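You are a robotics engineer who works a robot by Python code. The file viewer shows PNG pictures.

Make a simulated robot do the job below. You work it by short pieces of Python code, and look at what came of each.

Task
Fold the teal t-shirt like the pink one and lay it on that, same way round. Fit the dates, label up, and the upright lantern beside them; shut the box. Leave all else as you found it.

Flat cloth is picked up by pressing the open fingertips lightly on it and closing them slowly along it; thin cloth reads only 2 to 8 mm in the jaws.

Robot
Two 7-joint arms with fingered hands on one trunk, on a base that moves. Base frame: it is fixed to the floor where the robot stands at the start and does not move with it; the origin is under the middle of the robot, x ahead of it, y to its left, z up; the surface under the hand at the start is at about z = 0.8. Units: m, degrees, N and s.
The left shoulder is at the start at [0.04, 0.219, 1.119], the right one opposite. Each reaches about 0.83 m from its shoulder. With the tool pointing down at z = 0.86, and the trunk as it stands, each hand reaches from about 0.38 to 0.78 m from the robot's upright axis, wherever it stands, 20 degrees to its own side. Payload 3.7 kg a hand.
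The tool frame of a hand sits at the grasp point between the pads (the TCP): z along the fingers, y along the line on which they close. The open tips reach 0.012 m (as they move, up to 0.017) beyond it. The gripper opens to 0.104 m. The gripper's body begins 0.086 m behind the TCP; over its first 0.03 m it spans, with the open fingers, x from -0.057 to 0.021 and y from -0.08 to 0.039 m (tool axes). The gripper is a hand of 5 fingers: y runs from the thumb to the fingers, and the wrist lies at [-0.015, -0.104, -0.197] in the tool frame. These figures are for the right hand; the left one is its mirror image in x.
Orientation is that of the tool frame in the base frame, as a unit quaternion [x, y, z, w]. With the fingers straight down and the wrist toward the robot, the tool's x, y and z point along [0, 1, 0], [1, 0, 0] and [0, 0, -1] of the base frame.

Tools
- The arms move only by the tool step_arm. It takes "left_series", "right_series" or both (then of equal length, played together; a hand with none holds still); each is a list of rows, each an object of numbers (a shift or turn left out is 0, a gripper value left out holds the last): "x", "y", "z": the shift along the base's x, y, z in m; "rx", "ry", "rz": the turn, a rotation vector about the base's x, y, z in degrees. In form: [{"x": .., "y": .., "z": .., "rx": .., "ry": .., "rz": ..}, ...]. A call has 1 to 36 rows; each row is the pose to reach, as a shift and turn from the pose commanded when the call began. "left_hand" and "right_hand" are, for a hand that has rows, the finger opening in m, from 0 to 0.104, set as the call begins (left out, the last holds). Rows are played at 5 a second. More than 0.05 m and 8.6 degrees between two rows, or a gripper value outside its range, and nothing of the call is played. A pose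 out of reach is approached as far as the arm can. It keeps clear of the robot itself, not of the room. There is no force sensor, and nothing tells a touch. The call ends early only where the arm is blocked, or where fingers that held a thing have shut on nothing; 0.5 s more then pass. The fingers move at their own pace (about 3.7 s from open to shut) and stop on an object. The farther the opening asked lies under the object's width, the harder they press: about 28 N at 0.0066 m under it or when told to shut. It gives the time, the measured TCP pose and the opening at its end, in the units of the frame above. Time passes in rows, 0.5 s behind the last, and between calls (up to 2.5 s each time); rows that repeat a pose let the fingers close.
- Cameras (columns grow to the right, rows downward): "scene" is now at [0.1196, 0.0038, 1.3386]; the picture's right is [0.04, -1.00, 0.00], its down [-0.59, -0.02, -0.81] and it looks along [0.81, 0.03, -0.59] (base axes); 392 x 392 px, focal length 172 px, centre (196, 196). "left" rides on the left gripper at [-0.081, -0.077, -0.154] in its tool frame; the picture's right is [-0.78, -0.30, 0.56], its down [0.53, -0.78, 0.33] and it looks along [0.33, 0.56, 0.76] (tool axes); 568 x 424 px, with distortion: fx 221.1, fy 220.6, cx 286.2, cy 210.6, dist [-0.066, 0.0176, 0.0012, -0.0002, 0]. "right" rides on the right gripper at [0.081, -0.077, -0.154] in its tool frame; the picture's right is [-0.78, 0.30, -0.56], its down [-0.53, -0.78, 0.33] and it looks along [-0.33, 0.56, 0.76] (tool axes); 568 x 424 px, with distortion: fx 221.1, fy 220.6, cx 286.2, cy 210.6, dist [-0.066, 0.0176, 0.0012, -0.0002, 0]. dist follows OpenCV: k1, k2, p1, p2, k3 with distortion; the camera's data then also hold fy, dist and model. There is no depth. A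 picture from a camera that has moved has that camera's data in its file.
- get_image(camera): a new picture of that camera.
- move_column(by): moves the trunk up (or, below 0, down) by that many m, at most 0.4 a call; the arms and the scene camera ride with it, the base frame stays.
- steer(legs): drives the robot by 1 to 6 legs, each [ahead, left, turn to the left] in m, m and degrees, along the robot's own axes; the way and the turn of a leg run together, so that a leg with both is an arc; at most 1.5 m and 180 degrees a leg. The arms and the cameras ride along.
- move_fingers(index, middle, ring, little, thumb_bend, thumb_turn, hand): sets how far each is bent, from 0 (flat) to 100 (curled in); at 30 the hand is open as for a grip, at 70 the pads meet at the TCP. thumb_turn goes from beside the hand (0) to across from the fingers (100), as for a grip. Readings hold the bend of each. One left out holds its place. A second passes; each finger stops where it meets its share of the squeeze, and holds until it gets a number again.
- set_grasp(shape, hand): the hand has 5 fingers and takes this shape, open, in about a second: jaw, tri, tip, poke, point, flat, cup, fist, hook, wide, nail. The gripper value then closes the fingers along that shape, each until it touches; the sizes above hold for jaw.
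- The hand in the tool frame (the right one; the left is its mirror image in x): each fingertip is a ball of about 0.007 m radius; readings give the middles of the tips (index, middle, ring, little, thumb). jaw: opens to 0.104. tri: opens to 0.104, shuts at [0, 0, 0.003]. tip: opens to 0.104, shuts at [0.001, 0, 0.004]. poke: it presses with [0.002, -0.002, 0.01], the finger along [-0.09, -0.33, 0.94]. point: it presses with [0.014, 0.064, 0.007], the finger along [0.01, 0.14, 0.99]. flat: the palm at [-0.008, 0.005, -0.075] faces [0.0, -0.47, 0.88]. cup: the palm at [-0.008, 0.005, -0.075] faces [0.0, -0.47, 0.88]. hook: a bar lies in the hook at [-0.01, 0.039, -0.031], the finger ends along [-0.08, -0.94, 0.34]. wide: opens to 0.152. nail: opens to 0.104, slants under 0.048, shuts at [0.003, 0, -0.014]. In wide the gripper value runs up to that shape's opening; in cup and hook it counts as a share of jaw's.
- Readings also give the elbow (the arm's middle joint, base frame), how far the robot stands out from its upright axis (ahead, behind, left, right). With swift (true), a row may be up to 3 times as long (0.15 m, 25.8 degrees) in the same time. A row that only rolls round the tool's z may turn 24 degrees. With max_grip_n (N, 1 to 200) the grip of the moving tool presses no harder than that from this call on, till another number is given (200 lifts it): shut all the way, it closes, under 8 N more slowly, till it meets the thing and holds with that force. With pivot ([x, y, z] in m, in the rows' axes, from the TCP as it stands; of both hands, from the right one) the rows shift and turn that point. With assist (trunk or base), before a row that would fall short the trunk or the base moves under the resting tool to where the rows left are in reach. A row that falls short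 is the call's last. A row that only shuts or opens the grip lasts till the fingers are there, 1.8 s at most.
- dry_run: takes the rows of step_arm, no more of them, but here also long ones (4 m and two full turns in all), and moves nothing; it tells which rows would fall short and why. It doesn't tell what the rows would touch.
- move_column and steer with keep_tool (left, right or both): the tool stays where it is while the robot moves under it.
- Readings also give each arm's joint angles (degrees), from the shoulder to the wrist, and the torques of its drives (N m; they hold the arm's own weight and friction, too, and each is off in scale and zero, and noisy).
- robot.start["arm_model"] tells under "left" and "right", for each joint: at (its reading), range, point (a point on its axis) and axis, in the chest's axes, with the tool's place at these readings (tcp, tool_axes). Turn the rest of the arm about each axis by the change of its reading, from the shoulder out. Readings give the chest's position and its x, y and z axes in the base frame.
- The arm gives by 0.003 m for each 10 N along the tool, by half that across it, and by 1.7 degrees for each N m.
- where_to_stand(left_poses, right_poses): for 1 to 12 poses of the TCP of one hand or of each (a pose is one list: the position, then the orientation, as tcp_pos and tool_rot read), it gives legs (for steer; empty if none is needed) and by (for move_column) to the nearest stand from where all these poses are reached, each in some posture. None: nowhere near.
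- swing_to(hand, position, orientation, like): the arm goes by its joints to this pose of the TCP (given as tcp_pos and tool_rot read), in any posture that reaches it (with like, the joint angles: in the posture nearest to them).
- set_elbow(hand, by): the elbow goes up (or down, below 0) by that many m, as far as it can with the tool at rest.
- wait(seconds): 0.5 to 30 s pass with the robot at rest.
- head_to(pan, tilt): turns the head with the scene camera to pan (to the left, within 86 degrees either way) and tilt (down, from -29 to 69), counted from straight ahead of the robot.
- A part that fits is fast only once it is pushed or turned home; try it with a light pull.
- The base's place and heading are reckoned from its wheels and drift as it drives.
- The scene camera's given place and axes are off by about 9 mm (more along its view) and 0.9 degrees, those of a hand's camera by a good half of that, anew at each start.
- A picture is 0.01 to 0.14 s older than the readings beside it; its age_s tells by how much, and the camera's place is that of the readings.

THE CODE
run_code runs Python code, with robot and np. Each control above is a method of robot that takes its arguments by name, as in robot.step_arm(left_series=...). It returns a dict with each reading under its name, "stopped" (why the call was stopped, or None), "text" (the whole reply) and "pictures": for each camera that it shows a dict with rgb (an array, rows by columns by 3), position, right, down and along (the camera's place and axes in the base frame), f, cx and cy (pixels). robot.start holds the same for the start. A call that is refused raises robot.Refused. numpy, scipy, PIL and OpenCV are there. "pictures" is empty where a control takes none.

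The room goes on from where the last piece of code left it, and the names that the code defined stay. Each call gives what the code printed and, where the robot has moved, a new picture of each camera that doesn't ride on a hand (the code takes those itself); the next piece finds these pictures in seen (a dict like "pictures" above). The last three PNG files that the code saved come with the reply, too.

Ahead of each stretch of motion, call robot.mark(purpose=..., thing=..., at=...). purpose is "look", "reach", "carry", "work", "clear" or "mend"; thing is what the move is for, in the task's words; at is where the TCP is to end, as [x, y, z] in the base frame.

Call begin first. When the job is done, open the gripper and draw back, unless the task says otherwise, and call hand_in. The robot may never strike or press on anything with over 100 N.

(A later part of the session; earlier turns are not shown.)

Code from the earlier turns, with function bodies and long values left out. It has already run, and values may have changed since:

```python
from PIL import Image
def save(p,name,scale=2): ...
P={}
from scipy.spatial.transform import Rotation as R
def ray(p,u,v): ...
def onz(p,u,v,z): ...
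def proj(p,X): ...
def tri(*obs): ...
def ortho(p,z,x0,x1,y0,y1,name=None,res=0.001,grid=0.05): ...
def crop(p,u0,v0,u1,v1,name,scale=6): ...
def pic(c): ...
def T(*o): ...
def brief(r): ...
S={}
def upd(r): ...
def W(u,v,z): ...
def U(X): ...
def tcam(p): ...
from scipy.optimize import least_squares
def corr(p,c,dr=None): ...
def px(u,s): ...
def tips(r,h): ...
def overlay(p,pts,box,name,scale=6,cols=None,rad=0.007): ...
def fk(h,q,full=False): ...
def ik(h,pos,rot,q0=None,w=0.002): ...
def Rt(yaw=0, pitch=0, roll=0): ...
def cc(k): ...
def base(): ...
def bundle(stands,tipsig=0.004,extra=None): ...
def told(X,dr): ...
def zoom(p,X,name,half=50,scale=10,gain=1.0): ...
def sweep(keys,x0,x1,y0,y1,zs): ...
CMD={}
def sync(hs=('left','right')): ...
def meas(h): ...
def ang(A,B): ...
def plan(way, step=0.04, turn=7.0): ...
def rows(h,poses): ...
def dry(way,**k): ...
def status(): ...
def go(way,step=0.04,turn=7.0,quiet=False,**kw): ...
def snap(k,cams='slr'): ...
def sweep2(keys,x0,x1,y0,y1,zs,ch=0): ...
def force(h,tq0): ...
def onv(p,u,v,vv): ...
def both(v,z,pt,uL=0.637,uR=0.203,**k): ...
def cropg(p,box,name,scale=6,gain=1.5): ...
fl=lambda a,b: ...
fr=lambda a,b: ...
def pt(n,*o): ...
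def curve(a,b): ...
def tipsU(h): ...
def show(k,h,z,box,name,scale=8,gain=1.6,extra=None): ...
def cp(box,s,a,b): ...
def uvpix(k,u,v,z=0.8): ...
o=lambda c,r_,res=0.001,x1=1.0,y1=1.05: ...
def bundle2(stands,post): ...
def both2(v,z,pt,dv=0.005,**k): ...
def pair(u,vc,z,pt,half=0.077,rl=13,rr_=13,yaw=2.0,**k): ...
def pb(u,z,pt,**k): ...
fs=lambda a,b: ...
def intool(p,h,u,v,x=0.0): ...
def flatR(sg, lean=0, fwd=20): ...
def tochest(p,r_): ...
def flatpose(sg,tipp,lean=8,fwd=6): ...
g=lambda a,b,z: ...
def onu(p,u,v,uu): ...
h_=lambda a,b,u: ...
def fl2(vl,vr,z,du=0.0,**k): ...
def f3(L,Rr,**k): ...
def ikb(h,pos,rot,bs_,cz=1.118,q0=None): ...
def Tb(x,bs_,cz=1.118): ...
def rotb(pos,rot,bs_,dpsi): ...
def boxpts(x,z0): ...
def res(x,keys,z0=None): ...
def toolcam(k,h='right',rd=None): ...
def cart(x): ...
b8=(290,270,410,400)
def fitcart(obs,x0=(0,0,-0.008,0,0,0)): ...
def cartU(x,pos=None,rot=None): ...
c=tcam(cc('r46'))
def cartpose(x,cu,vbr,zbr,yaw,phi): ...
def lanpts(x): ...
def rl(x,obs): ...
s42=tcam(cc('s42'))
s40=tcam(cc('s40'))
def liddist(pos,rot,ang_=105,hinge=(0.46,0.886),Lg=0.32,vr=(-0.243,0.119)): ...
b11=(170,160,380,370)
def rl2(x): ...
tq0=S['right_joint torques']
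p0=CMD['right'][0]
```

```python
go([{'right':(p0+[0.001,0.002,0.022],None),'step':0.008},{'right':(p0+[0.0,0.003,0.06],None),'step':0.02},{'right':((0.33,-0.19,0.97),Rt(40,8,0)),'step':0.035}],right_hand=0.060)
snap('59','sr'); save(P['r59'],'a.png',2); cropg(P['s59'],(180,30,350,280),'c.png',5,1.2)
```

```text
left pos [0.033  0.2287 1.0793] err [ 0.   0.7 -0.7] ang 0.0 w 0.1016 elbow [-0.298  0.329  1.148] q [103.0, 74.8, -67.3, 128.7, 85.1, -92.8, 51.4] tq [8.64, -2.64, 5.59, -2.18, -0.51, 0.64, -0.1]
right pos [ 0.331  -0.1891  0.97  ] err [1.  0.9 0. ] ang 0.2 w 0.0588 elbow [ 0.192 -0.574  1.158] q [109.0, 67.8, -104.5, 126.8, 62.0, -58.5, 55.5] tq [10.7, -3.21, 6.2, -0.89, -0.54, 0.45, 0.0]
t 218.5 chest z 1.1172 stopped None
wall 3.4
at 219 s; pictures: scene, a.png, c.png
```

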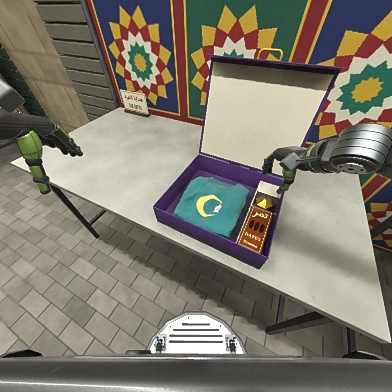

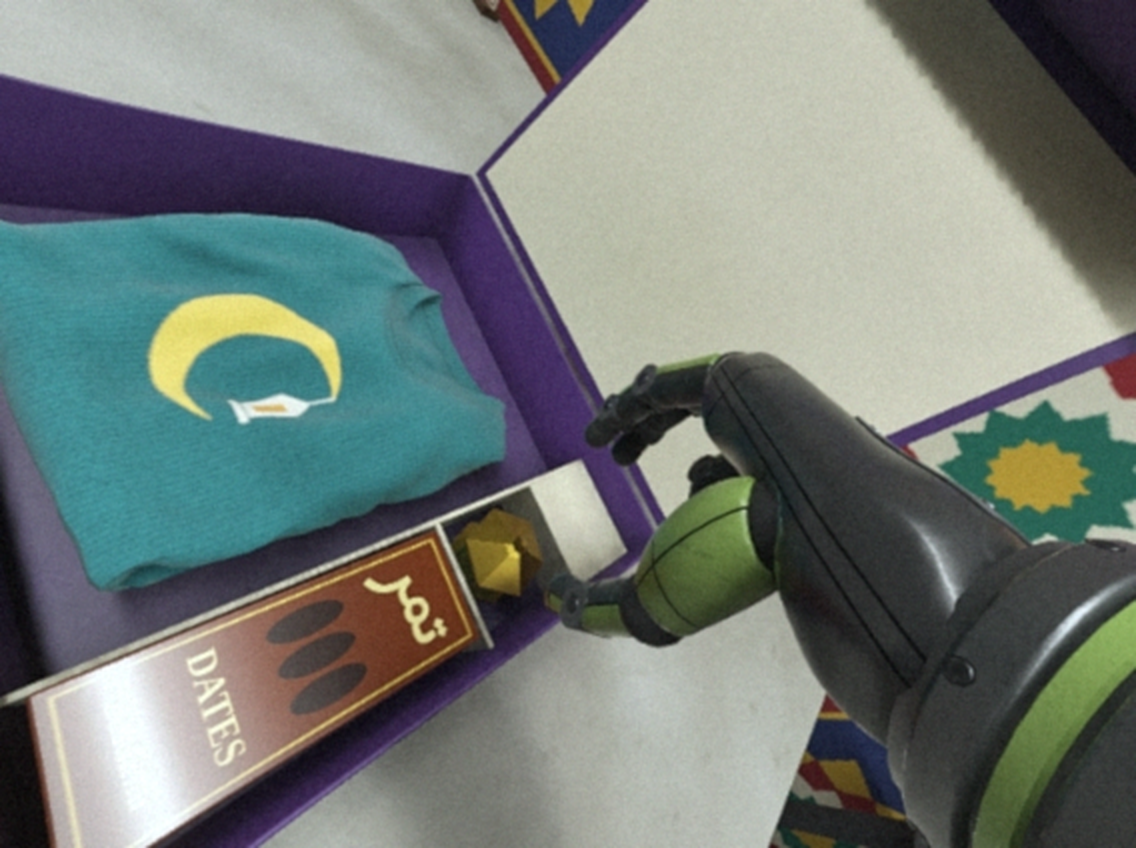

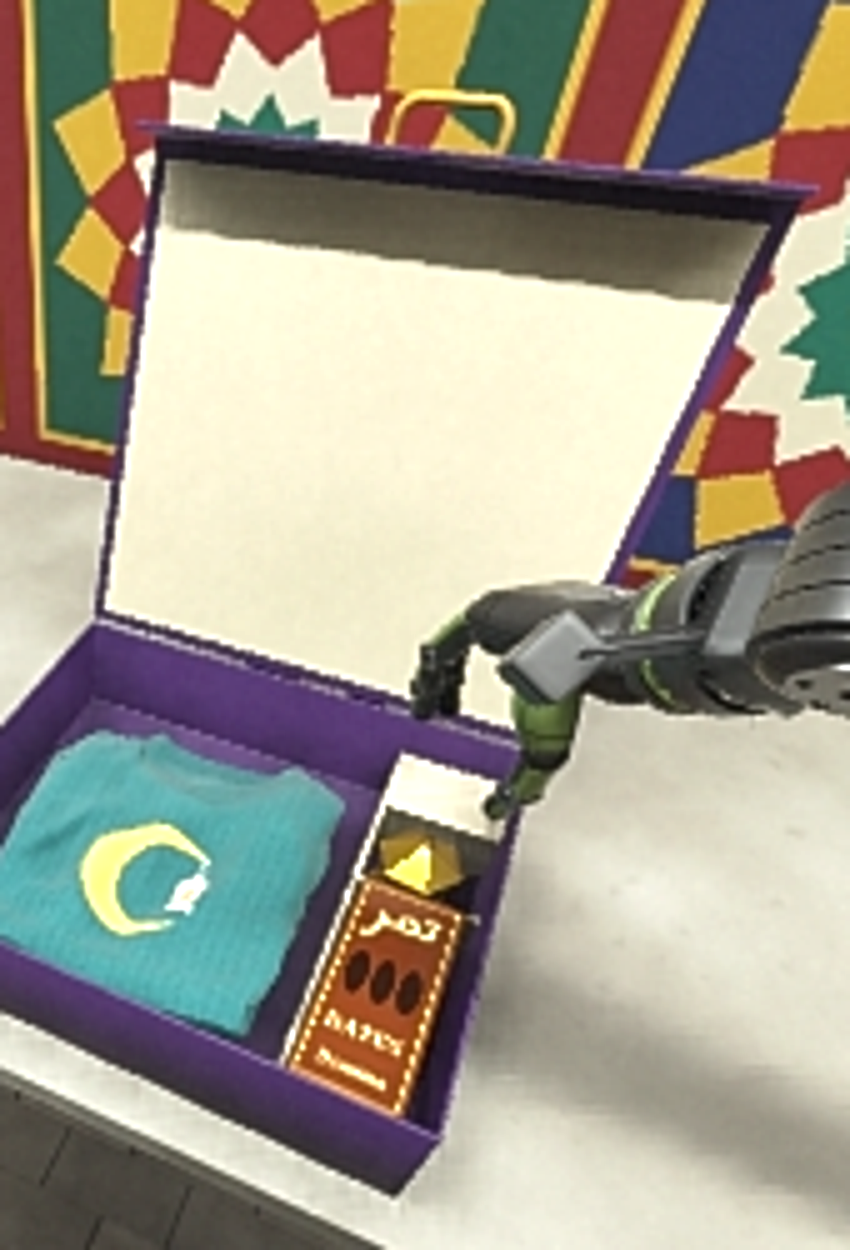

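```python
b12=(215,240,285,310); cropg(P['r59'],b12,'a.png',12,2.0)
ims=[]
for k,bx in [('s40',(115,50,170,85)),('s42',(232,50,287,85)),('s59',(243,38,298,73))]:
    cropg(P[k],bx,'t.png',16,1.1); ims.append(Image.open('t.png').copy())
I=Image.new('RGB',(880,560*3)); [I.paste(im,(0,560*i)) for i,im in enumerate(ims)]; I.save('b.png')
Hp=np.array([0.565,-0.066,1.23])
for k in P:
    if k[0] in 'lr' and k[1:].isdigit():
        uv=proj(tcam(cc(k)),Hp)[0]
        if 0<uv[0]<568 and 0<uv[1]<424: print(k,uv.round(0),np.linalg.norm(tcam(cc(k))['position']-Hp).round(2))
```

```text
r2 [323.  14.] 0.51
l0 [392.  44.] 0.31
l3 [166.  73.] 1.04
l4 [204.  28.] 0.96
l9 [274.  70.] 0.86
l10 [224.   8.] 0.68
l28 [312.  41.] 0.36
r28 [337.  92.] 0.34
l29 [303.   5.] 0.3
r29 [352.  63.] 0.28
r30 [358.  44.] 0.4
at 219 s; pictures: a.png, t.png, b.png
```

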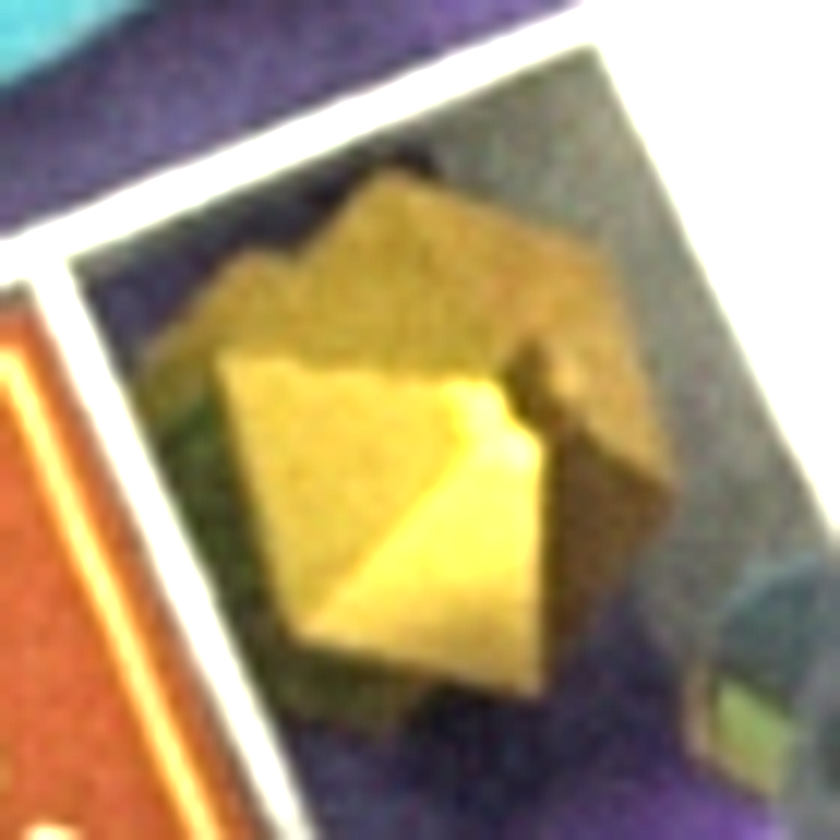

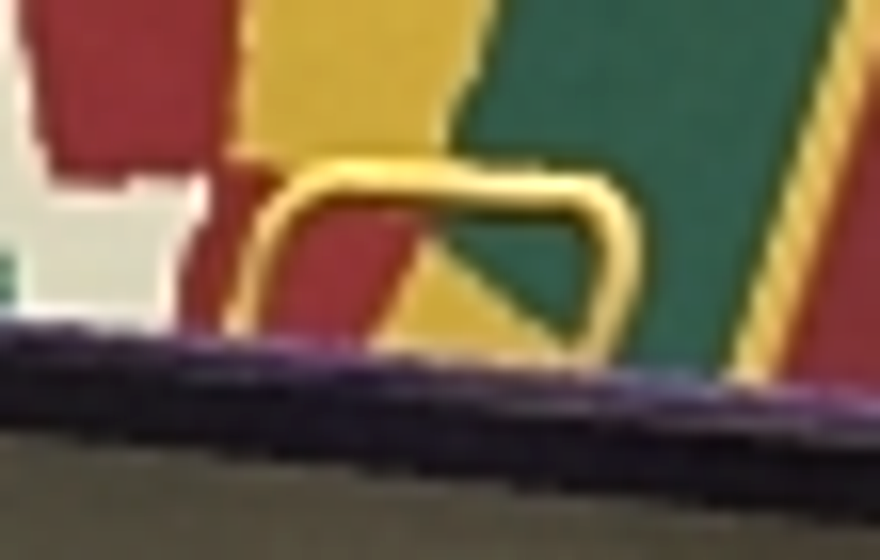

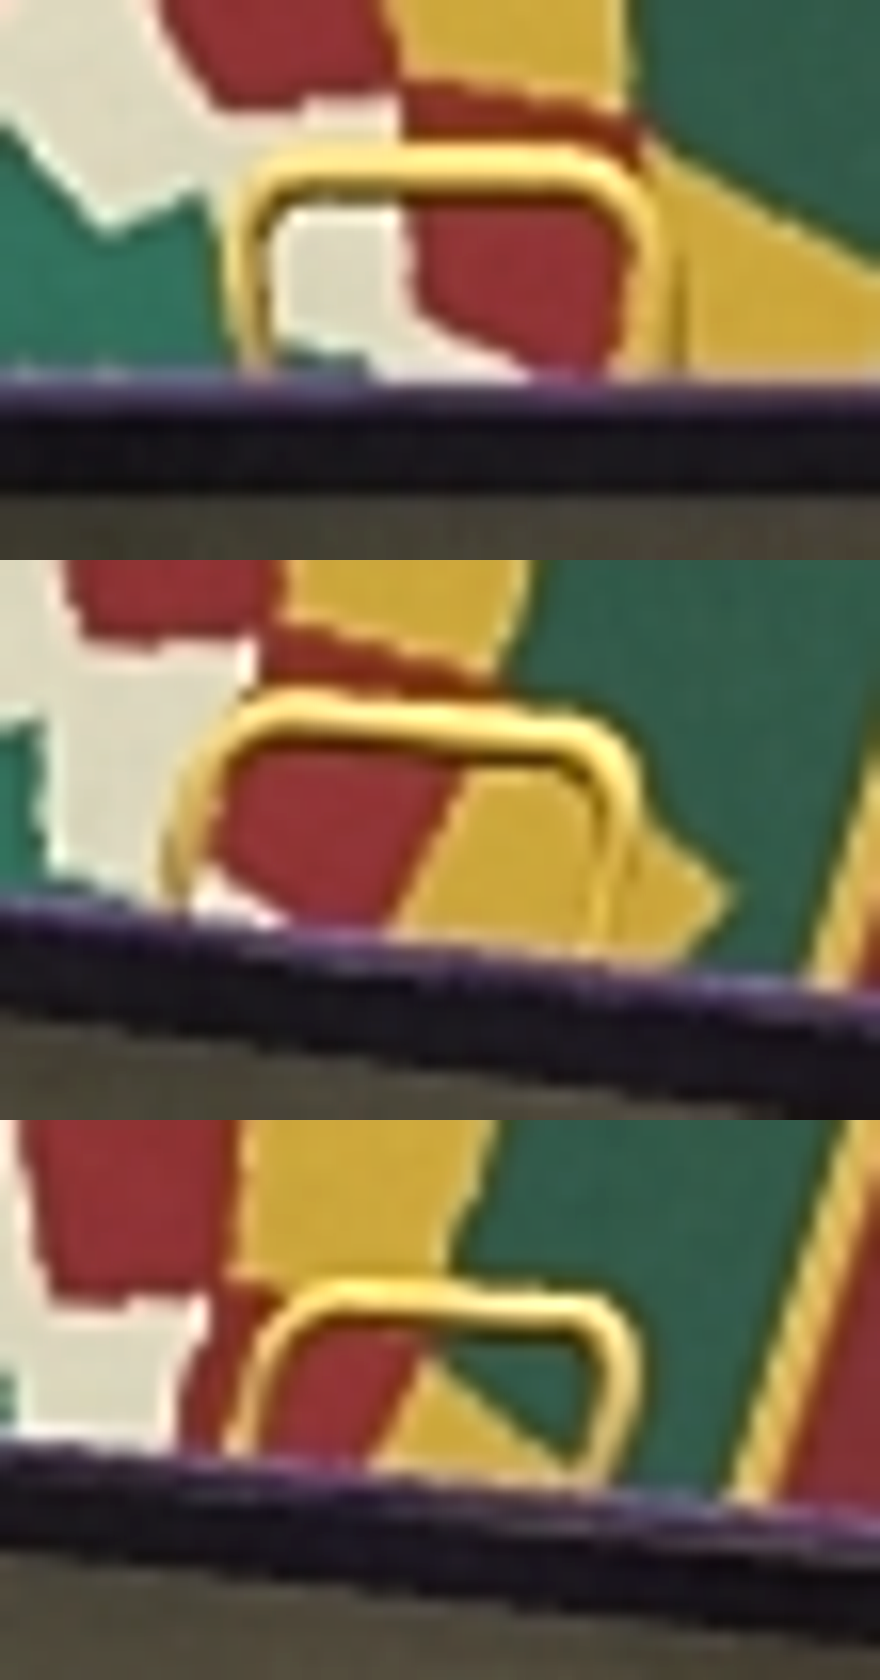

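```python
c59=tcam(cc('r59'))
o59={'r1':(395,165),'r0':(603,240),'r5':(680,500),'r4':(540,697),'r3':(297,635),'r2':(215,352),'k':(540,400),'b1':(243,252)}
def rl3(x):
    Lp=lanpts([0,0,x[2],0.03,0.03,0.8425,0.861]); Rr=R.from_euler('xy',x[4:6],degrees=True).as_matrix()
    return np.concatenate([proj(c59,Rr@(Lp[n]-[0,0,0.801])+[x[0],x[1],x[3]])[0]-np.array(cp(b12,12,*a)) for n,a in o59.items()])
f=least_squares(rl3,[0.355,-0.2,17,0.804,0,0]); print(f.x.round(4),np.abs(f.fun).max().round(2))
save(P['r28'],'a.png',2); save(P['l0'],'b.png',2); save(P['r29'],'c.png',2)
```

```text
[ 0.356  -0.19   20.483   0.8069  2.3585 -1.5834] 0.61
at 219 s; pictures: a.png, b.png, c.png
```

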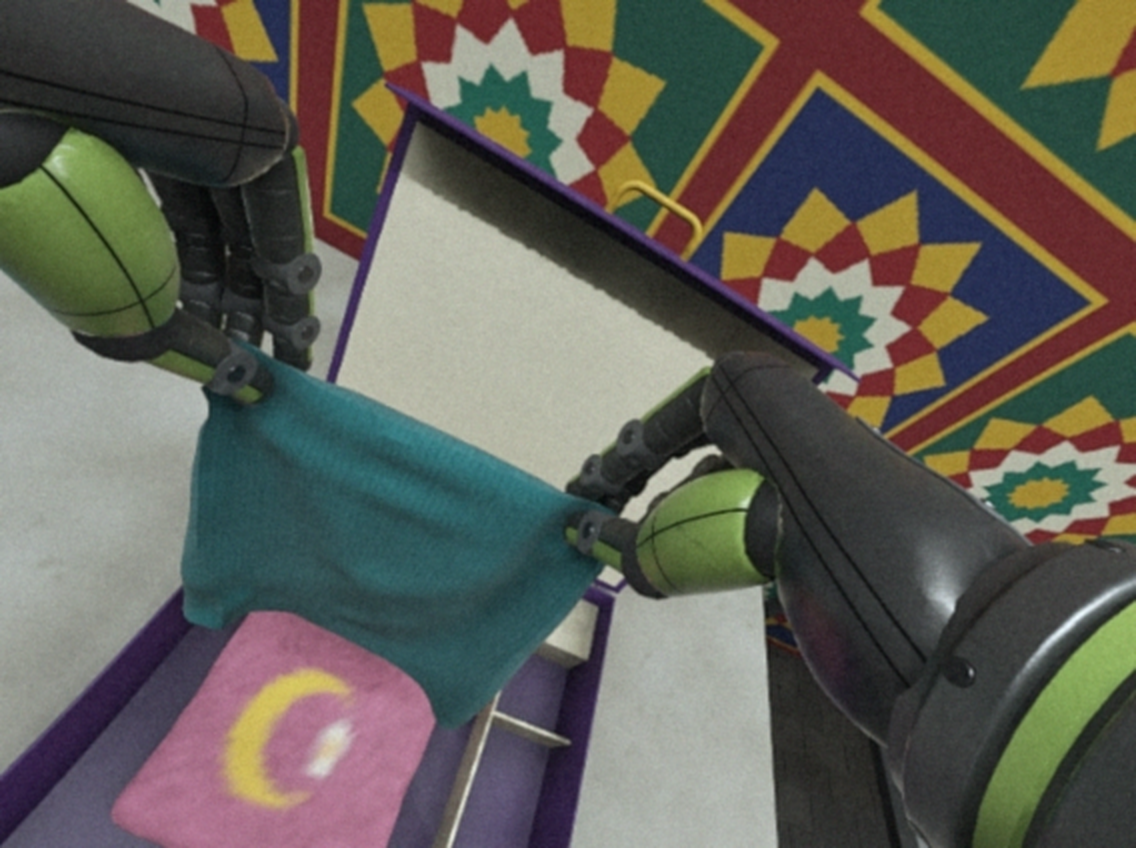

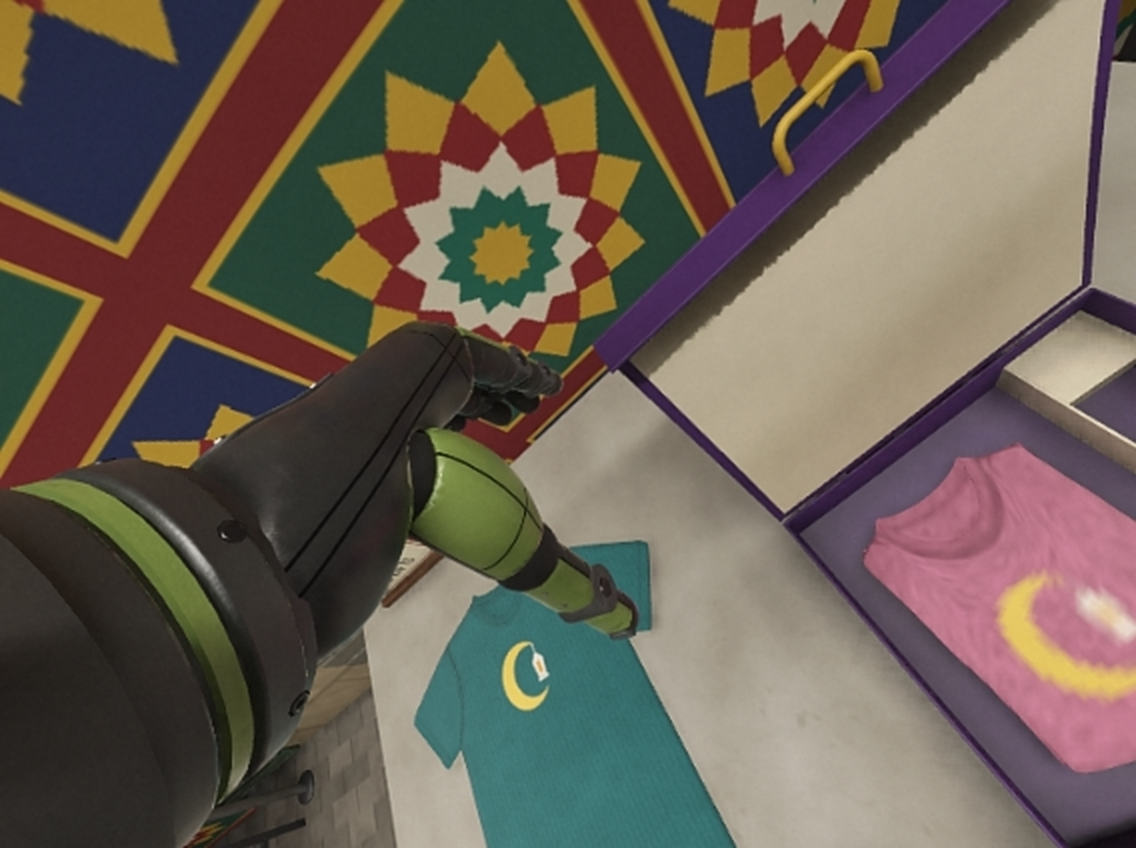

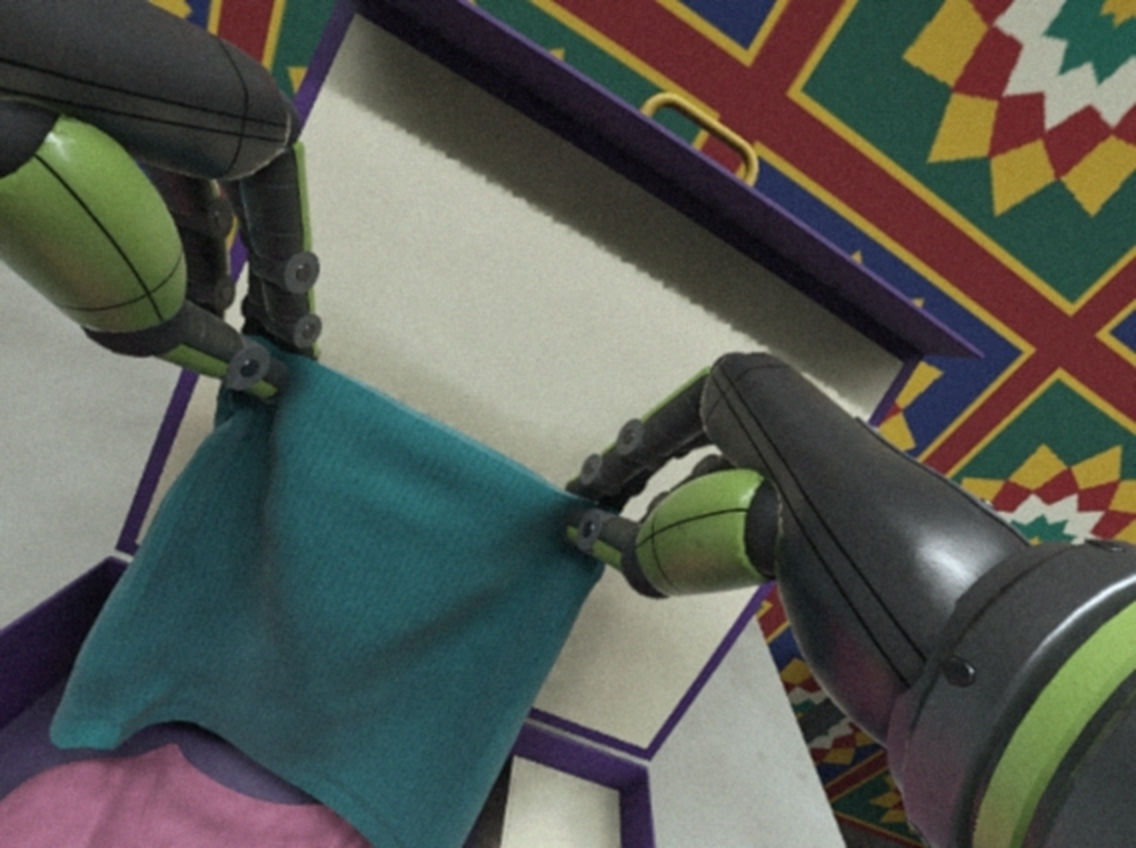

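```python
s59=tcam(cc('s59'))
obs=[(s40,*cp((115,50),16,452,172)),(s42,*cp((232,50),16,432,163)),(s59,*cp((243,38),16,462,188))]
print(tri(*obs))
for k,o in zip(('s40','s42','s59'),obs): print(k,onv(cc(k),o[1],o[2],-0.0625))
# right-hand pictures 28/29
for k,pp in [('r28',{'bar':(668,203),'flapR':(860,381),'flapL':(386,83),'TRin':(818,378)}),('r29',{'bar':(712,122),'flapR':(985,355),'TRin':(905,360),'hingeR':(652,760)})]:
    print(k,{n:onv(cc(k),a[0]/2-.25,a[1]/2-.25,{'bar':-0.0625,'flapL':0.12}.get(n,-0.243)) for n,a in pp.items()})
print('tri bar',tri((tcam(cc('r28')),668/2,203/2),(tcam(cc('r29')),712/2,122/2)))
# lid side face seen in r51 (v=-0.2425)
for n,a in [('inner low',(346,449)),('outer low',(342,484)),('inner hi',(1003,0)),('outer hi',(1136,38)),('inner mid',(700,206)),('outer mid',(700,283)),('wall back top',(330,485))]:
    print(n,onv(cc('r51'),a[0]/2-.25,a[1]/2-.25,-0.2425))
for n,a in [('BR wall top',cp(b8,8,655,632)),('lid low',cp(b8,8,683,640)),('lid in',cp(b8,8,737,608))]: print(n,onz(c,*a,0.886).round(4))
```

```text
(array([ 0.5464, -0.063 ,  1.2262]), [0.001, 0.0025, 0.0016])
s40 [ 0.552 -0.062  1.225]
s42 [ 0.536 -0.062  1.228]
s59 [ 0.561 -0.062  1.224]
r28 {'bar': array([ 0.497, -0.062,  1.236]), 'flapR': array([ 0.511, -0.243,  1.206]), 'flapL': array([0.523, 0.12 , 1.202]), 'TRin': array([ 0.547, -0.243,  1.176])}
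r29 {'bar': array([ 0.508, -0.062,  1.219]), 'flapR': array([ 0.51 , -0.243,  1.206]), 'TRin': array([ 0.554, -0.243,  1.187]), 'hingeR': array([ 0.462, -0.243,  0.889])}
tri bar (array([ 0.5356, -0.066 ,  1.2256]), [0.0004, 0.0004])
inner low [ 0.458 -0.242  0.934]
outer low [ 0.463 -0.242  0.889]
inner hi [ 0.492 -0.242  1.054]
outer hi [ 0.516 -0.242  1.061]
inner mid [ 0.485 -0.242  1.026]
outer mid [ 0.502 -0.242  1.012]
wall back top [ 0.459 -0.242  0.891]
BR wall top [ 0.4547 -0.2409  0.886 ]
lid low [ 0.4627 -0.2402  0.886 ]
lid in [ 0.476  -0.2309  0.886 ]
at 219 s; pictures: none, as the robot has not moved
```

```python
HG=np.array([0.46,0.886]); RB=0.3507; VB=-0.063
def arcpose(th,p,yaw=0,dz=0.007,hg=None,rb=None,vb=None):
    hg=HG if hg is None else hg; rb=rb or RB; vb=VB if vb is None else vb
    bar=np.array([hg[0]-rb*np.cos(np.radians(th)),vb,hg[1]+rb*np.sin(np.radians(th))]); rot=Rt(yaw,p,0)
    return bar+dz*rot[:,2],rot
qc=np.array(S['right_joint angles'])
def evalstand(bs_,cz=1.118,ps=(41,55),yaw=0,verbose=False):
    q=np.array([110,50,-110,60,60,-30,60.]); worst=[]
    for th in (104,80,55,30,10,-2.4):
        p=ps[0]+(ps[1]-ps[0])*(104-th)/106.4
        pos,rot=arcpose(th,p,yaw); q,e,a,el,wr=ikb('right',pos,rot,bs_,cz,q0=q)
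        cam=pos+rot@np.array([0.088,-0.085,-0.166])
        worst.append((e,q[3],np.linalg.norm(wr[:2]-bs_[:2]),np.linalg.norm(cam[:2]-bs_[:2])))
        if verbose: print('  ',th,q,e,a,el,wr)
    w=np.array(worst); return w[:,0].max().round(3),w[:,1].min(),w[:,1].max(),w[:,2].min().round(2),w[:,3].min().round(2)
for bs_ in [(-0.188,-0.193,26.6),(-0.28,-0.3,50),(-0.25,-0.36,55),(-0.2,-0.4,60),(-0.33,-0.22,50),(-0.36,-0.12,50),(-0.35,-0.15,45),(-0.3,-0.28,60),(-0.4,-0.193,26.6)]:
    print(bs_,evalstand(np.array(bs_)))
evalstand(np.array((-0.188,-0.193,26.6)),verbose=True); print()
evalstand(np.array((-0.28,-0.3,50)),verbose=True); print()
evalstand(np.array((-0.33,-0.22,50)),verbose=True)
```

```text
(-0.188, -0.193, 26.6) (np.float64(0.04), np.float64(69.0), np.float64(131.0), np.float64(0.16), np.float64(0.25))
(-0.28, -0.3, 50) (np.float64(0.011), np.float64(48.0), np.float64(121.0), np.float64(0.29), np.float64(0.39))
(-0.25, -0.36, 55) (np.float64(0.007), np.float64(49.0), np.float64(112.0), np.float64(0.32), np.float64(0.43))
(-0.2, -0.4, 60) (np.float64(0.01), np.float64(59.0), np.float64(105.0), np.float64(0.33), np.float64(0.44))
(-0.33, -0.22, 50) (np.float64(0.023), np.float64(49.0), np.float64(136.0), np.float64(0.28), np.float64(0.36))
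(-0.36, -0.12, 50) (np.float64(0.044), np.float64(54.0), np.float64(142.0), np.float64(0.28), np.float64(0.32))
(-0.35, -0.15, 45) (np.float64(0.031), np.float64(46.0), np.float64(142.0), np.float64(0.27), np.float64(0.33))
(-0.3, -0.28, 60) (np.float64(0.022), np.float64(61.0), np.float64(133.0), np.float64(0.3), np.float64(0.38))
(-0.4, -0.193, 26.6) (np.float64(0.066), np.float64(8.0), np.float64(115.0), np.float64(0.32), np.float64(0.4))
   104 [ 123.   21. -113.   69.   46.  -70.   83.] 0.0 0.0 [ 0.219 -0.344  1.277] [ 0.341 -0.078  1.301]
   80 [ 133.   24. -111.  100.   47.  -92.   97.] 0.0 0.0 [ 0.193 -0.371  1.316] [ 0.192 -0.078  1.295]
   55 [ 137.   13. -109.  123.   58. -113.  121.] 0.0 0.0 [ 0.164 -0.32   1.342] [ 0.048 -0.078  1.225]
   30 [ 142.  -18. -116.  130.   81. -113.  161.] 0.0 0.0 [ 0.064 -0.185  1.346] [-0.057 -0.078  1.101]
   10 [ 125.  -21. -121.  131.   75. -113.  170.] 0.0292 13.1 [ 0.105 -0.146  1.275] [-0.062 -0.09   1.04 ]
   -2.4 [ 109.  -21. -131.  125.   65. -113.  170.] 0.0401 19.3 [ 0.136 -0.133  1.203] [-0.046 -0.086  0.978]

   104 [ 120.   32. -119.   48.   44.  -65.   75.] 0.0 0.0 [ 0.189 -0.323  1.25 ] [ 0.341 -0.078  1.301]
   80 [ 131.   38. -119.   87.   40.  -91.   90.] 0.0 0.0 [ 0.182 -0.371  1.283] [ 0.192 -0.078  1.295]
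   55 [ 133.   29. -122.  112.   48. -113.  113.] 0.0 0.0 [ 0.158 -0.337  1.306] [ 0.048 -0.078  1.225]
   30 [ 134.    1. -136.  121.   72. -113.  152.] 0.0 0.0 [ 0.06  -0.223  1.327] [-0.057 -0.078  1.101]
   10 [ 118.  -16. -144.  114.   79. -113.  170.] 0.0024 1.1 [ 0.012 -0.137  1.244] [-0.099 -0.074  0.98 ]
   -2.4 [ 106.  -15. -145.  108.   74. -113.  170.] 0.0112 7.8 [ 0.031 -0.124  1.187] [-0.102 -0.066  0.932]

   104 [ 122.   42. -118.   49.   43.  -58.   69.] 0.0 0.0 [ 0.155 -0.296  1.24 ] [ 0.341 -0.078  1.301]
   80 [ 133.   52. -119.   92.   35.  -86.   83.] 0.0 0.0 [ 0.148 -0.365  1.254] [ 0.192 -0.078  1.295]
   55 [ 132.   50. -118.  122.   35. -112.  101.] 0.0 0.0 [ 0.148 -0.352  1.258] [ 0.048 -0.078  1.225]
   30 [ 138.   15. -145.  136.   62. -113.  155.] 0.0 0.0 [ 0.058 -0.208  1.337] [-0.057 -0.078  1.101]
   10 [ 121.    1. -145.  130.   70. -113.  170.] 0.0144 7.9 [ 0.041 -0.114  1.267] [-0.096 -0.059  1.014]
   -2.4 [ 108.    2. -145.  122.   66. -113.  170.] 0.0231 14.6 [ 0.062 -0.098  1.202] [-0.094 -0.043  0.959]
at 219 s; pictures: none, as the robot has not moved
```

```python
def pit(th,ps=(41,50)): return np.interp(th,[-2.4,30,70,104],[ps[1],ps[1]-8,ps[0]-3,ps[0]])
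def ev2(bs_,ths,cz=1.118,yaw=0,verbose=True):
    q=np.array([125,30,-110,90,47,-80,90.])
    for th in ths:
        pos,rot=arcpose(th,pit(th),yaw); q,e,a,el,wr=ikb('right',pos,rot,bs_,cz,q0=q)
        cam=pos+rot@np.array([0.088,-0.085,-0.166])
        print('  ',th,q,e,a,el,wr,np.linalg.norm(wr[:2]-bs_[:2]).round(2))
for bs_ in [(-0.45,-0.06,26.6),(-0.45,-0.03,10),(-0.42,0.03,0),(-0.47,0.0,20),(-0.48,-0.1,26.6)]:
    print(bs_); ev2(np.array(bs_),(72,65,50,30,10,-2.4))
```

```text
(-0.45, -0.06, 26.6)
   72 [ 122.   38. -112.   67.   47.  -58.   70.] 0.0 0.0 [-0.035 -0.298  1.253] [ 0.152 -0.078  1.305] 0.6
   65 [ 124.   43. -113.   82.   43.  -64.   76.] 0.0 0.0 [-0.042 -0.325  1.251] [ 0.112 -0.078  1.288] 0.56
   50 [ 125.   49. -114.  106.   35.  -77.   90.] 0.0 0.0 [-0.049 -0.36   1.238] [ 0.032 -0.078  1.233] 0.48
   30 [ 117.   51. -119.  126.   22.  -93.  106.] 0.0 0.0 [-0.038 -0.361  1.208] [-0.049 -0.078  1.133] 0.4
   10 [  99.   44. -128.  129.    1. -108.  123.] 0.0 0.0 [-0.011 -0.319  1.145] [-0.096 -0.078  1.001] 0.35
   -2.4 [  87.   38. -133.  121.   -8. -112.  131.] 0.0 0.0 [-0.004 -0.288  1.093] [-0.103 -0.078  0.914] 0.35
(-0.45, -0.03, 10)
   72 [ 114.   14. -105.   44.   55.  -47.   59.] 0.0 0.0 [-0.081 -0.245  1.242] [ 0.152 -0.078  1.305] 0.6
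   65 [ 117.   22. -106.   64.   47.  -54.   71.] 0.0 0.0 [-0.088 -0.289  1.249] [ 0.112 -0.078  1.288] 0.56
   50 [ 117.   31. -107.   92.   36.  -67.   88.] 0.0 0.0 [-0.099 -0.34   1.241] [ 0.032 -0.078  1.233] 0.48
   30 [ 110.   35. -111.  115.   21.  -82.  104.] 0.0 0.0 [-0.093 -0.359  1.205] [-0.049 -0.078  1.133] 0.4
   10 [  95.   31. -121.  119.   -1.  -96.  118.] 0.0 0.0 [-0.072 -0.338  1.135] [-0.096 -0.078  1.001] 0.36
   -2.4 [  85.   27. -127.  112.  -11.  -99.  125.] 0.0 0.0 [-0.067 -0.315  1.082] [-0.103 -0.078  0.914] 0.35
(-0.42, 0.03, 0)
   72 [ 114.   11. -103.   47.   58.  -43.   56.] 0.0 0.0 [-0.092 -0.229  1.244] [ 0.152 -0.078  1.305] 0.58
   65 [ 116.   19. -104.   66.   49.  -50.   69.] 0.0 0.0 [-0.104 -0.273  1.25 ] [ 0.112 -0.078  1.288] 0.54
   50 [ 116.   29. -104.   95.   35.  -62.   86.] 0.0 0.0 [-0.121 -0.328  1.238] [ 0.032 -0.078  1.233] 0.46
   30 [ 108.   35. -108.  118.   18.  -77.  101.] 0.0 0.0 [-0.122 -0.355  1.197] [-0.049 -0.078  1.133] 0.39
   10 [  93.   33. -118.  123.   -7.  -90.  114.] 0.0 0.0 [-0.104 -0.345  1.122] [-0.096 -0.078  1.001] 0.34
   -2.4 [  82.   29. -125.  115.  -20.  -93.  121.] 0.0 0.0 [-0.099 -0.326  1.07 ] [-0.103 -0.078  0.914] 0.33
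(-0.47, 0.0, 20)
   72 [ 119.   33. -110.   57.   52.  -48.   61.] 0.0 0.0 [-0.074 -0.256  1.246] [ 0.152 -0.078  1.305] 0.63
   65 [ 121.   39. -111.   74.   46.  -55.   71.] 0.0 0.0 [-0.085 -0.292  1.245] [ 0.112 -0.078  1.288] 0.59
   50 [ 122.   49. -112.  100.   34.  -67.   85.] 0.0 0.0 [-0.1   -0.34   1.229] [ 0.032 -0.078  1.233] 0.51
   30 [ 114.   54. -116.  122.   18.  -82.  101.] 0.0 0.0 [-0.099 -0.361  1.193] [-0.049 -0.078  1.133] 0.43
   10 [  97.   50. -125.  127.   -6.  -95.  117.] 0.0 0.0 [-0.077 -0.339  1.134] [-0.096 -0.078  1.001] 0.38
   -2.4 [  85.   45. -129.  118.  -17.  -99.  126.] 0.0 0.0 [-0.066 -0.312  1.087] [-0.103 -0.078  0.914] 0.38
(-0.48, -0.1, 26.6)
   72 [ 117.   27. -110.   50.   50.  -53.   65.] 0.0 0.0 [-0.056 -0.276  1.246] [ 0.152 -0.078  1.305] 0.63
   65 [ 120.   33. -111.   68.   44.  -61.   74.] 0.0 0.0 [-0.06  -0.313  1.249] [ 0.112 -0.078  1.288] 0.59
   50 [ 121.   41. -113.   94.   35.  -74.   89.] 0.0 0.0 [-0.064 -0.355  1.24 ] [ 0.032 -0.078  1.233] 0.51
   30 [ 114.   43. -117.  115.   23.  -90.  106.] 0.0 0.0 [-0.054 -0.361  1.21 ] [-0.049 -0.078  1.133] 0.43
   10 [  99.   38. -125.  119.    5. -103.  122.] 0.0 0.0 [-0.034 -0.325  1.146] [-0.096 -0.078  1.001] 0.38
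   -2.4 [  88.   33. -130.  112.   -3. -106.  130.] 0.0 0.0 [-0.031 -0.297  1.094] [-0.103 -0.078  0.914] 0.38
at 219 s; pictures: none, as the robot has not moved
```

```python
def evL(bs_,cz,ps=(41,50),ths=(104,90,75,60,45,30,15,-2.4)):
    q=np.array(S['left_joint angles'])
    for th in ths:
        pos,rot=arcpose(th,pit(th,ps)); q,e,a,el,wr=ikb('left',pos,rot,bs_,cz,q0=q)
        cam=pos+rot@np.array([-0.085,-0.085,-0.166]); Qb=R.from_euler('z',bs_[2],degrees=True).as_matrix(); rel=lambda X:(Qb.T@(X-[bs_[0],bs_[1],cz])).round(2)
        print('  ',th,q,e,a,'el',rel(el),'wr',rel(wr),'cam',rel(cam))
print(robot.start['arm_model']['left']['range'])
for bs_,cz in [((-0.25,-0.31,0),1.22),((-0.27,-0.31,-10),1.22),((-0.22,-0.36,0),1.22),((-0.25,-0.38,-15),1.118),((-0.3,-0.33,-20),1.2)]:
    print(bs_,cz); evL(np.array(bs_),cz)
print(sorted(set(tuple(U(P[k]['position']).round(2)) for k in P if k[0]=='s')))
```

```text
[[-66.0, 170.0], [-23.0, 147.0], [-147.0, 147.0], [2.0, 144.0], [-164.0, 164.0], [-115.0, 115.0], [-172.0, 172.0]]
(-0.25, -0.31, 0) 1.22
   104 [ 93.  30. -78.  55.  39. -34.  45.] 0.0 0.0 el [0.32 0.36 0.02] wr [0.59 0.26 0.08] cam [0.63 0.16 0.07]
   90 [ 93.  44. -76.  84.  34. -49.  55.] 0.0 0.0 el [0.28 0.43 0.02] wr [0.51 0.26 0.1 ] cam [0.54 0.16 0.08]
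   75 [ 91.  56. -75. 108.  33. -59.  62.] 0.0 0.0 el [0.23 0.47 0.01] wr [0.42 0.26 0.09] cam [0.45 0.16 0.08]
   60 [ 87.  68. -75. 128.  27. -65.  72.] 0.0 0.0 el [ 0.18  0.5  -0.  ] wr [0.33 0.26 0.05] cam [0.37 0.16 0.04]
   45 [ 50.  73. -49. 142.  16. -67.  73.] 0.0102 1.5 el [ 0.13  0.52 -0.05] wr [ 0.27  0.27 -0.  ] cam [ 0.29  0.16 -0.02]
   30 [ 12.  82. -41. 142. -26. -52.  99.] 0.0372 6.2 el [ 0.07  0.53 -0.05] wr [ 0.23  0.3  -0.12] cam [ 0.24  0.16 -0.1 ]
   15 [-18.  68. -33. 142. -54. -59.  98.] 0.0063 1.4 el [ 0.01  0.51 -0.13] wr [ 0.16  0.26 -0.2 ] cam [ 0.2   0.16 -0.19]
   -2.4 [-19.  57. -43. 123. -79. -57. 114.] 0.0 0.0 el [-0.01  0.48 -0.18] wr [ 0.15  0.26 -0.31] cam [ 0.18  0.16 -0.31]
(-0.27, -0.31, -10) 1.22
   104 [ 91.  44. -76.  62.  37. -37.  46.] 0.0 0.0 el [0.28 0.43 0.01] wr [0.56 0.36 0.08] cam [0.61 0.27 0.07]
   90 [ 91.  58. -74.  89.  34. -51.  54.] 0.0 0.0 el [0.22 0.48 0.01] wr [0.47 0.35 0.1 ] cam [0.53 0.26 0.08]
   75 [ 90.  70. -73. 111.  34. -60.  62.] 0.0 0.0 el [0.17 0.51 0.01] wr [0.39 0.33 0.09] cam [0.44 0.24 0.08]
   60 [ 86.  82. -75. 132.  28. -64.  72.] 0.0 0.0 el [0.1  0.53 0.  ] wr [0.3  0.32 0.05] cam [0.35 0.23 0.04]
   45 [ 39.  94. -41. 142.  16. -57.  85.] 0.0205 3.6 el [0.05 0.54 0.02] wr [ 0.25  0.33 -0.  ] cam [ 0.28  0.21 -0.02]
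   30 [  5. 102. -48. 142. -43. -60. 129.] 0.0412 8.7 el [0.05 0.53 0.05] wr [ 0.19  0.35 -0.12] cam [ 0.22  0.2  -0.1 ]
   15 [-22.  82. -40. 142. -60. -76. 115.] 0.0098 2.4 el [ 0.03  0.53 -0.06] wr [ 0.14  0.3  -0.2 ] cam [ 0.19  0.2  -0.19]
   -2.4 [-21.  65. -48. 123. -76. -73. 121.] 0.0 0.0 el [-0.    0.5  -0.14] wr [ 0.12  0.29 -0.31] cam [ 0.17  0.19 -0.31]
(-0.22, -0.36, 0) 1.22
   104 [ 91.  40. -75.  65.  41. -36.  42.] 0.0 0.0 el [0.29 0.41 0.01] wr [0.56 0.31 0.08] cam [0.6  0.21 0.07]
   90 [ 90.  54. -73.  90.  38. -47.  51.] 0.0 0.0 el [0.24 0.46 0.01] wr [0.48 0.31 0.1 ] cam [0.51 0.21 0.08]
   75 [ 89.  67. -72. 112.  38. -55.  58.] 0.0 0.0 el [0.18 0.5  0.01] wr [0.39 0.31 0.09] cam [0.42 0.21 0.08]
   60 [ 85.  80. -73. 132.  31. -57.  69.] 0.0 0.0 el [0.11 0.53 0.  ] wr [0.3  0.31 0.05] cam [0.34 0.21 0.04]
   45 [ 26.  98. -31. 142.  13. -45.  88.] 0.0168 3.5 el [0.04 0.53 0.04] wr [ 0.25  0.33 -0.  ] cam [ 0.26  0.21 -0.02]
   30 [  9. 106. -51. 142. -50. -50. 136.] 0.0317 7.9 el [0.04 0.53 0.07] wr [ 0.19  0.36 -0.11] cam [ 0.21  0.21 -0.1 ]
   15 [-20.  90. -44. 142. -64. -70. 124.] 0.0052 1.4 el [ 0.05  0.54 -0.02] wr [ 0.13  0.32 -0.19] cam [ 0.17  0.21 -0.19]
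   -2.4 [-19.  70. -51. 122. -82. -67. 128.] 0.0 0.0 el [ 0.01  0.51 -0.12] wr [ 0.12  0.31 -0.31] cam [ 0.15  0.21 -0.31]
(-0.25, -0.38, -15) 1.118
   104 [103.  56. -73.  61.  55. -44.  25.] 0.0 0.0 el [0.22 0.47 0.05] wr [0.48 0.47 0.18] cam [0.54 0.39 0.17]
   90 [105.  69. -72.  85.  53. -55.  34.] 0.0 0.0 el [0.16 0.51 0.04] wr [0.4  0.45 0.2 ] cam [0.46 0.36 0.19]
   75 [106.  82. -70. 106.  55. -64.  40.] 0.0 0.0 el [0.1  0.53 0.02] wr [0.32 0.43 0.19] cam [0.38 0.34 0.18]
   60 [107.  96. -70. 126.  57. -65.  47.] 0.0 0.0 el [0.02 0.54 0.  ] wr [0.24 0.41 0.15] cam [0.3  0.32 0.14]
   45 [ 38. 145. -42. 142.   9. -23. 123.] 0.0039 1.1 el [-0.1   0.41  0.21] wr [0.17 0.39 0.1 ] cam [0.22 0.3  0.08]
   30 [ 56. 141. -71. 142. -33. -11. 142.] 0.0323 9.9 el [-0.15  0.43  0.14] wr [0.12 0.44 0.03] cam [0.17 0.29 0.  ]
   15 [ -26.  130.  -69.  142.  -73. -101.  170.] 0.0319 9.9 el [0.13 0.47 0.17] wr [ 0.07  0.42 -0.12] cam [ 0.13  0.28 -0.09]
   -2.4 [-25. 100. -63. 140. -72. -99. 141.] 0.0 0.0 el [0.06 0.53 0.03] wr [ 0.06  0.36 -0.2 ] cam [ 0.12  0.27 -0.21]
(-0.3, -0.33, -20) 1.2
   104 [ 94.  57. -75.  61.  44. -36.  38.] 0.0 0.0 el [0.22 0.48 0.02] wr [0.51 0.48 0.1 ] cam [0.57 0.4  0.09]
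   90 [ 94.  71. -74.  87.  41. -49.  47.] 0.0 0.0 el [0.16 0.51 0.02] wr [0.43 0.46 0.12] cam [0.49 0.37 0.1 ]
   75 [ 94.  84. -73. 110.  40. -57.  55.] 0.0 0.0 el [0.09 0.53 0.01] wr [0.34 0.43 0.11] cam [0.41 0.34 0.1 ]
   60 [ 93.  98. -76. 130.  35. -59.  66.] 0.0 0.0 el [0.01 0.54 0.  ] wr [0.26 0.4  0.07] cam [0.33 0.31 0.06]
   45 [  6. 144. -40. 142. -18. -47. 156.] 0.0131 2.8 el [0.03 0.42 0.25] wr [0.2  0.39 0.02] cam [ 0.26  0.29 -0.  ]
   30 [  9. 125. -64. 142. -50. -62. 156.] 0.0351 8.7 el [0.02 0.49 0.17] wr [ 0.15  0.41 -0.09] cam [ 0.21  0.27 -0.08]
   15 [-28. 103. -48. 142. -59. -95. 140.] 0.013 3.4 el [0.08 0.53 0.05] wr [ 0.1   0.35 -0.19] cam [ 0.17  0.26 -0.17]
   -2.4 [-25.  78. -52. 126. -70. -89. 131.] 0.0 0.0 el [ 0.02  0.53 -0.08] wr [ 0.09  0.33 -0.29] cam [ 0.16  0.25 -0.29]
[(np.float64(-0.17), np.float64(0.05), np.float64(1.31)), (np.float64(-0.14), np.float64(0.63), np.float64(1.32)), (np.float64(-0.13), np.float64(0.63), np.float64(1.32)), (np.float64(-0.12), np.float64(-0.01), np.float64(1.32)), (np.float64(-0.09), np.float64(-0.15), np.float64(1.32)), (np.float64(0.05), np.float64(-0.15), np.float64(1.32)), (np.float64(0.06), np.float64(-0.19), np.float64(1.32)), (np.float64(0.09), np.float64(0.05), np.float64(1.32)), (np.float64(0.12), np.float64(-0.02), np.float64(1.34)), (np.float64(0.15), np.float64(1.15), np.float64(1.32)), (np.float64(0.33), np.float64(1.1), np.float64(1.32))]
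at 219 s; pictures: none, as the robot has not moved
```

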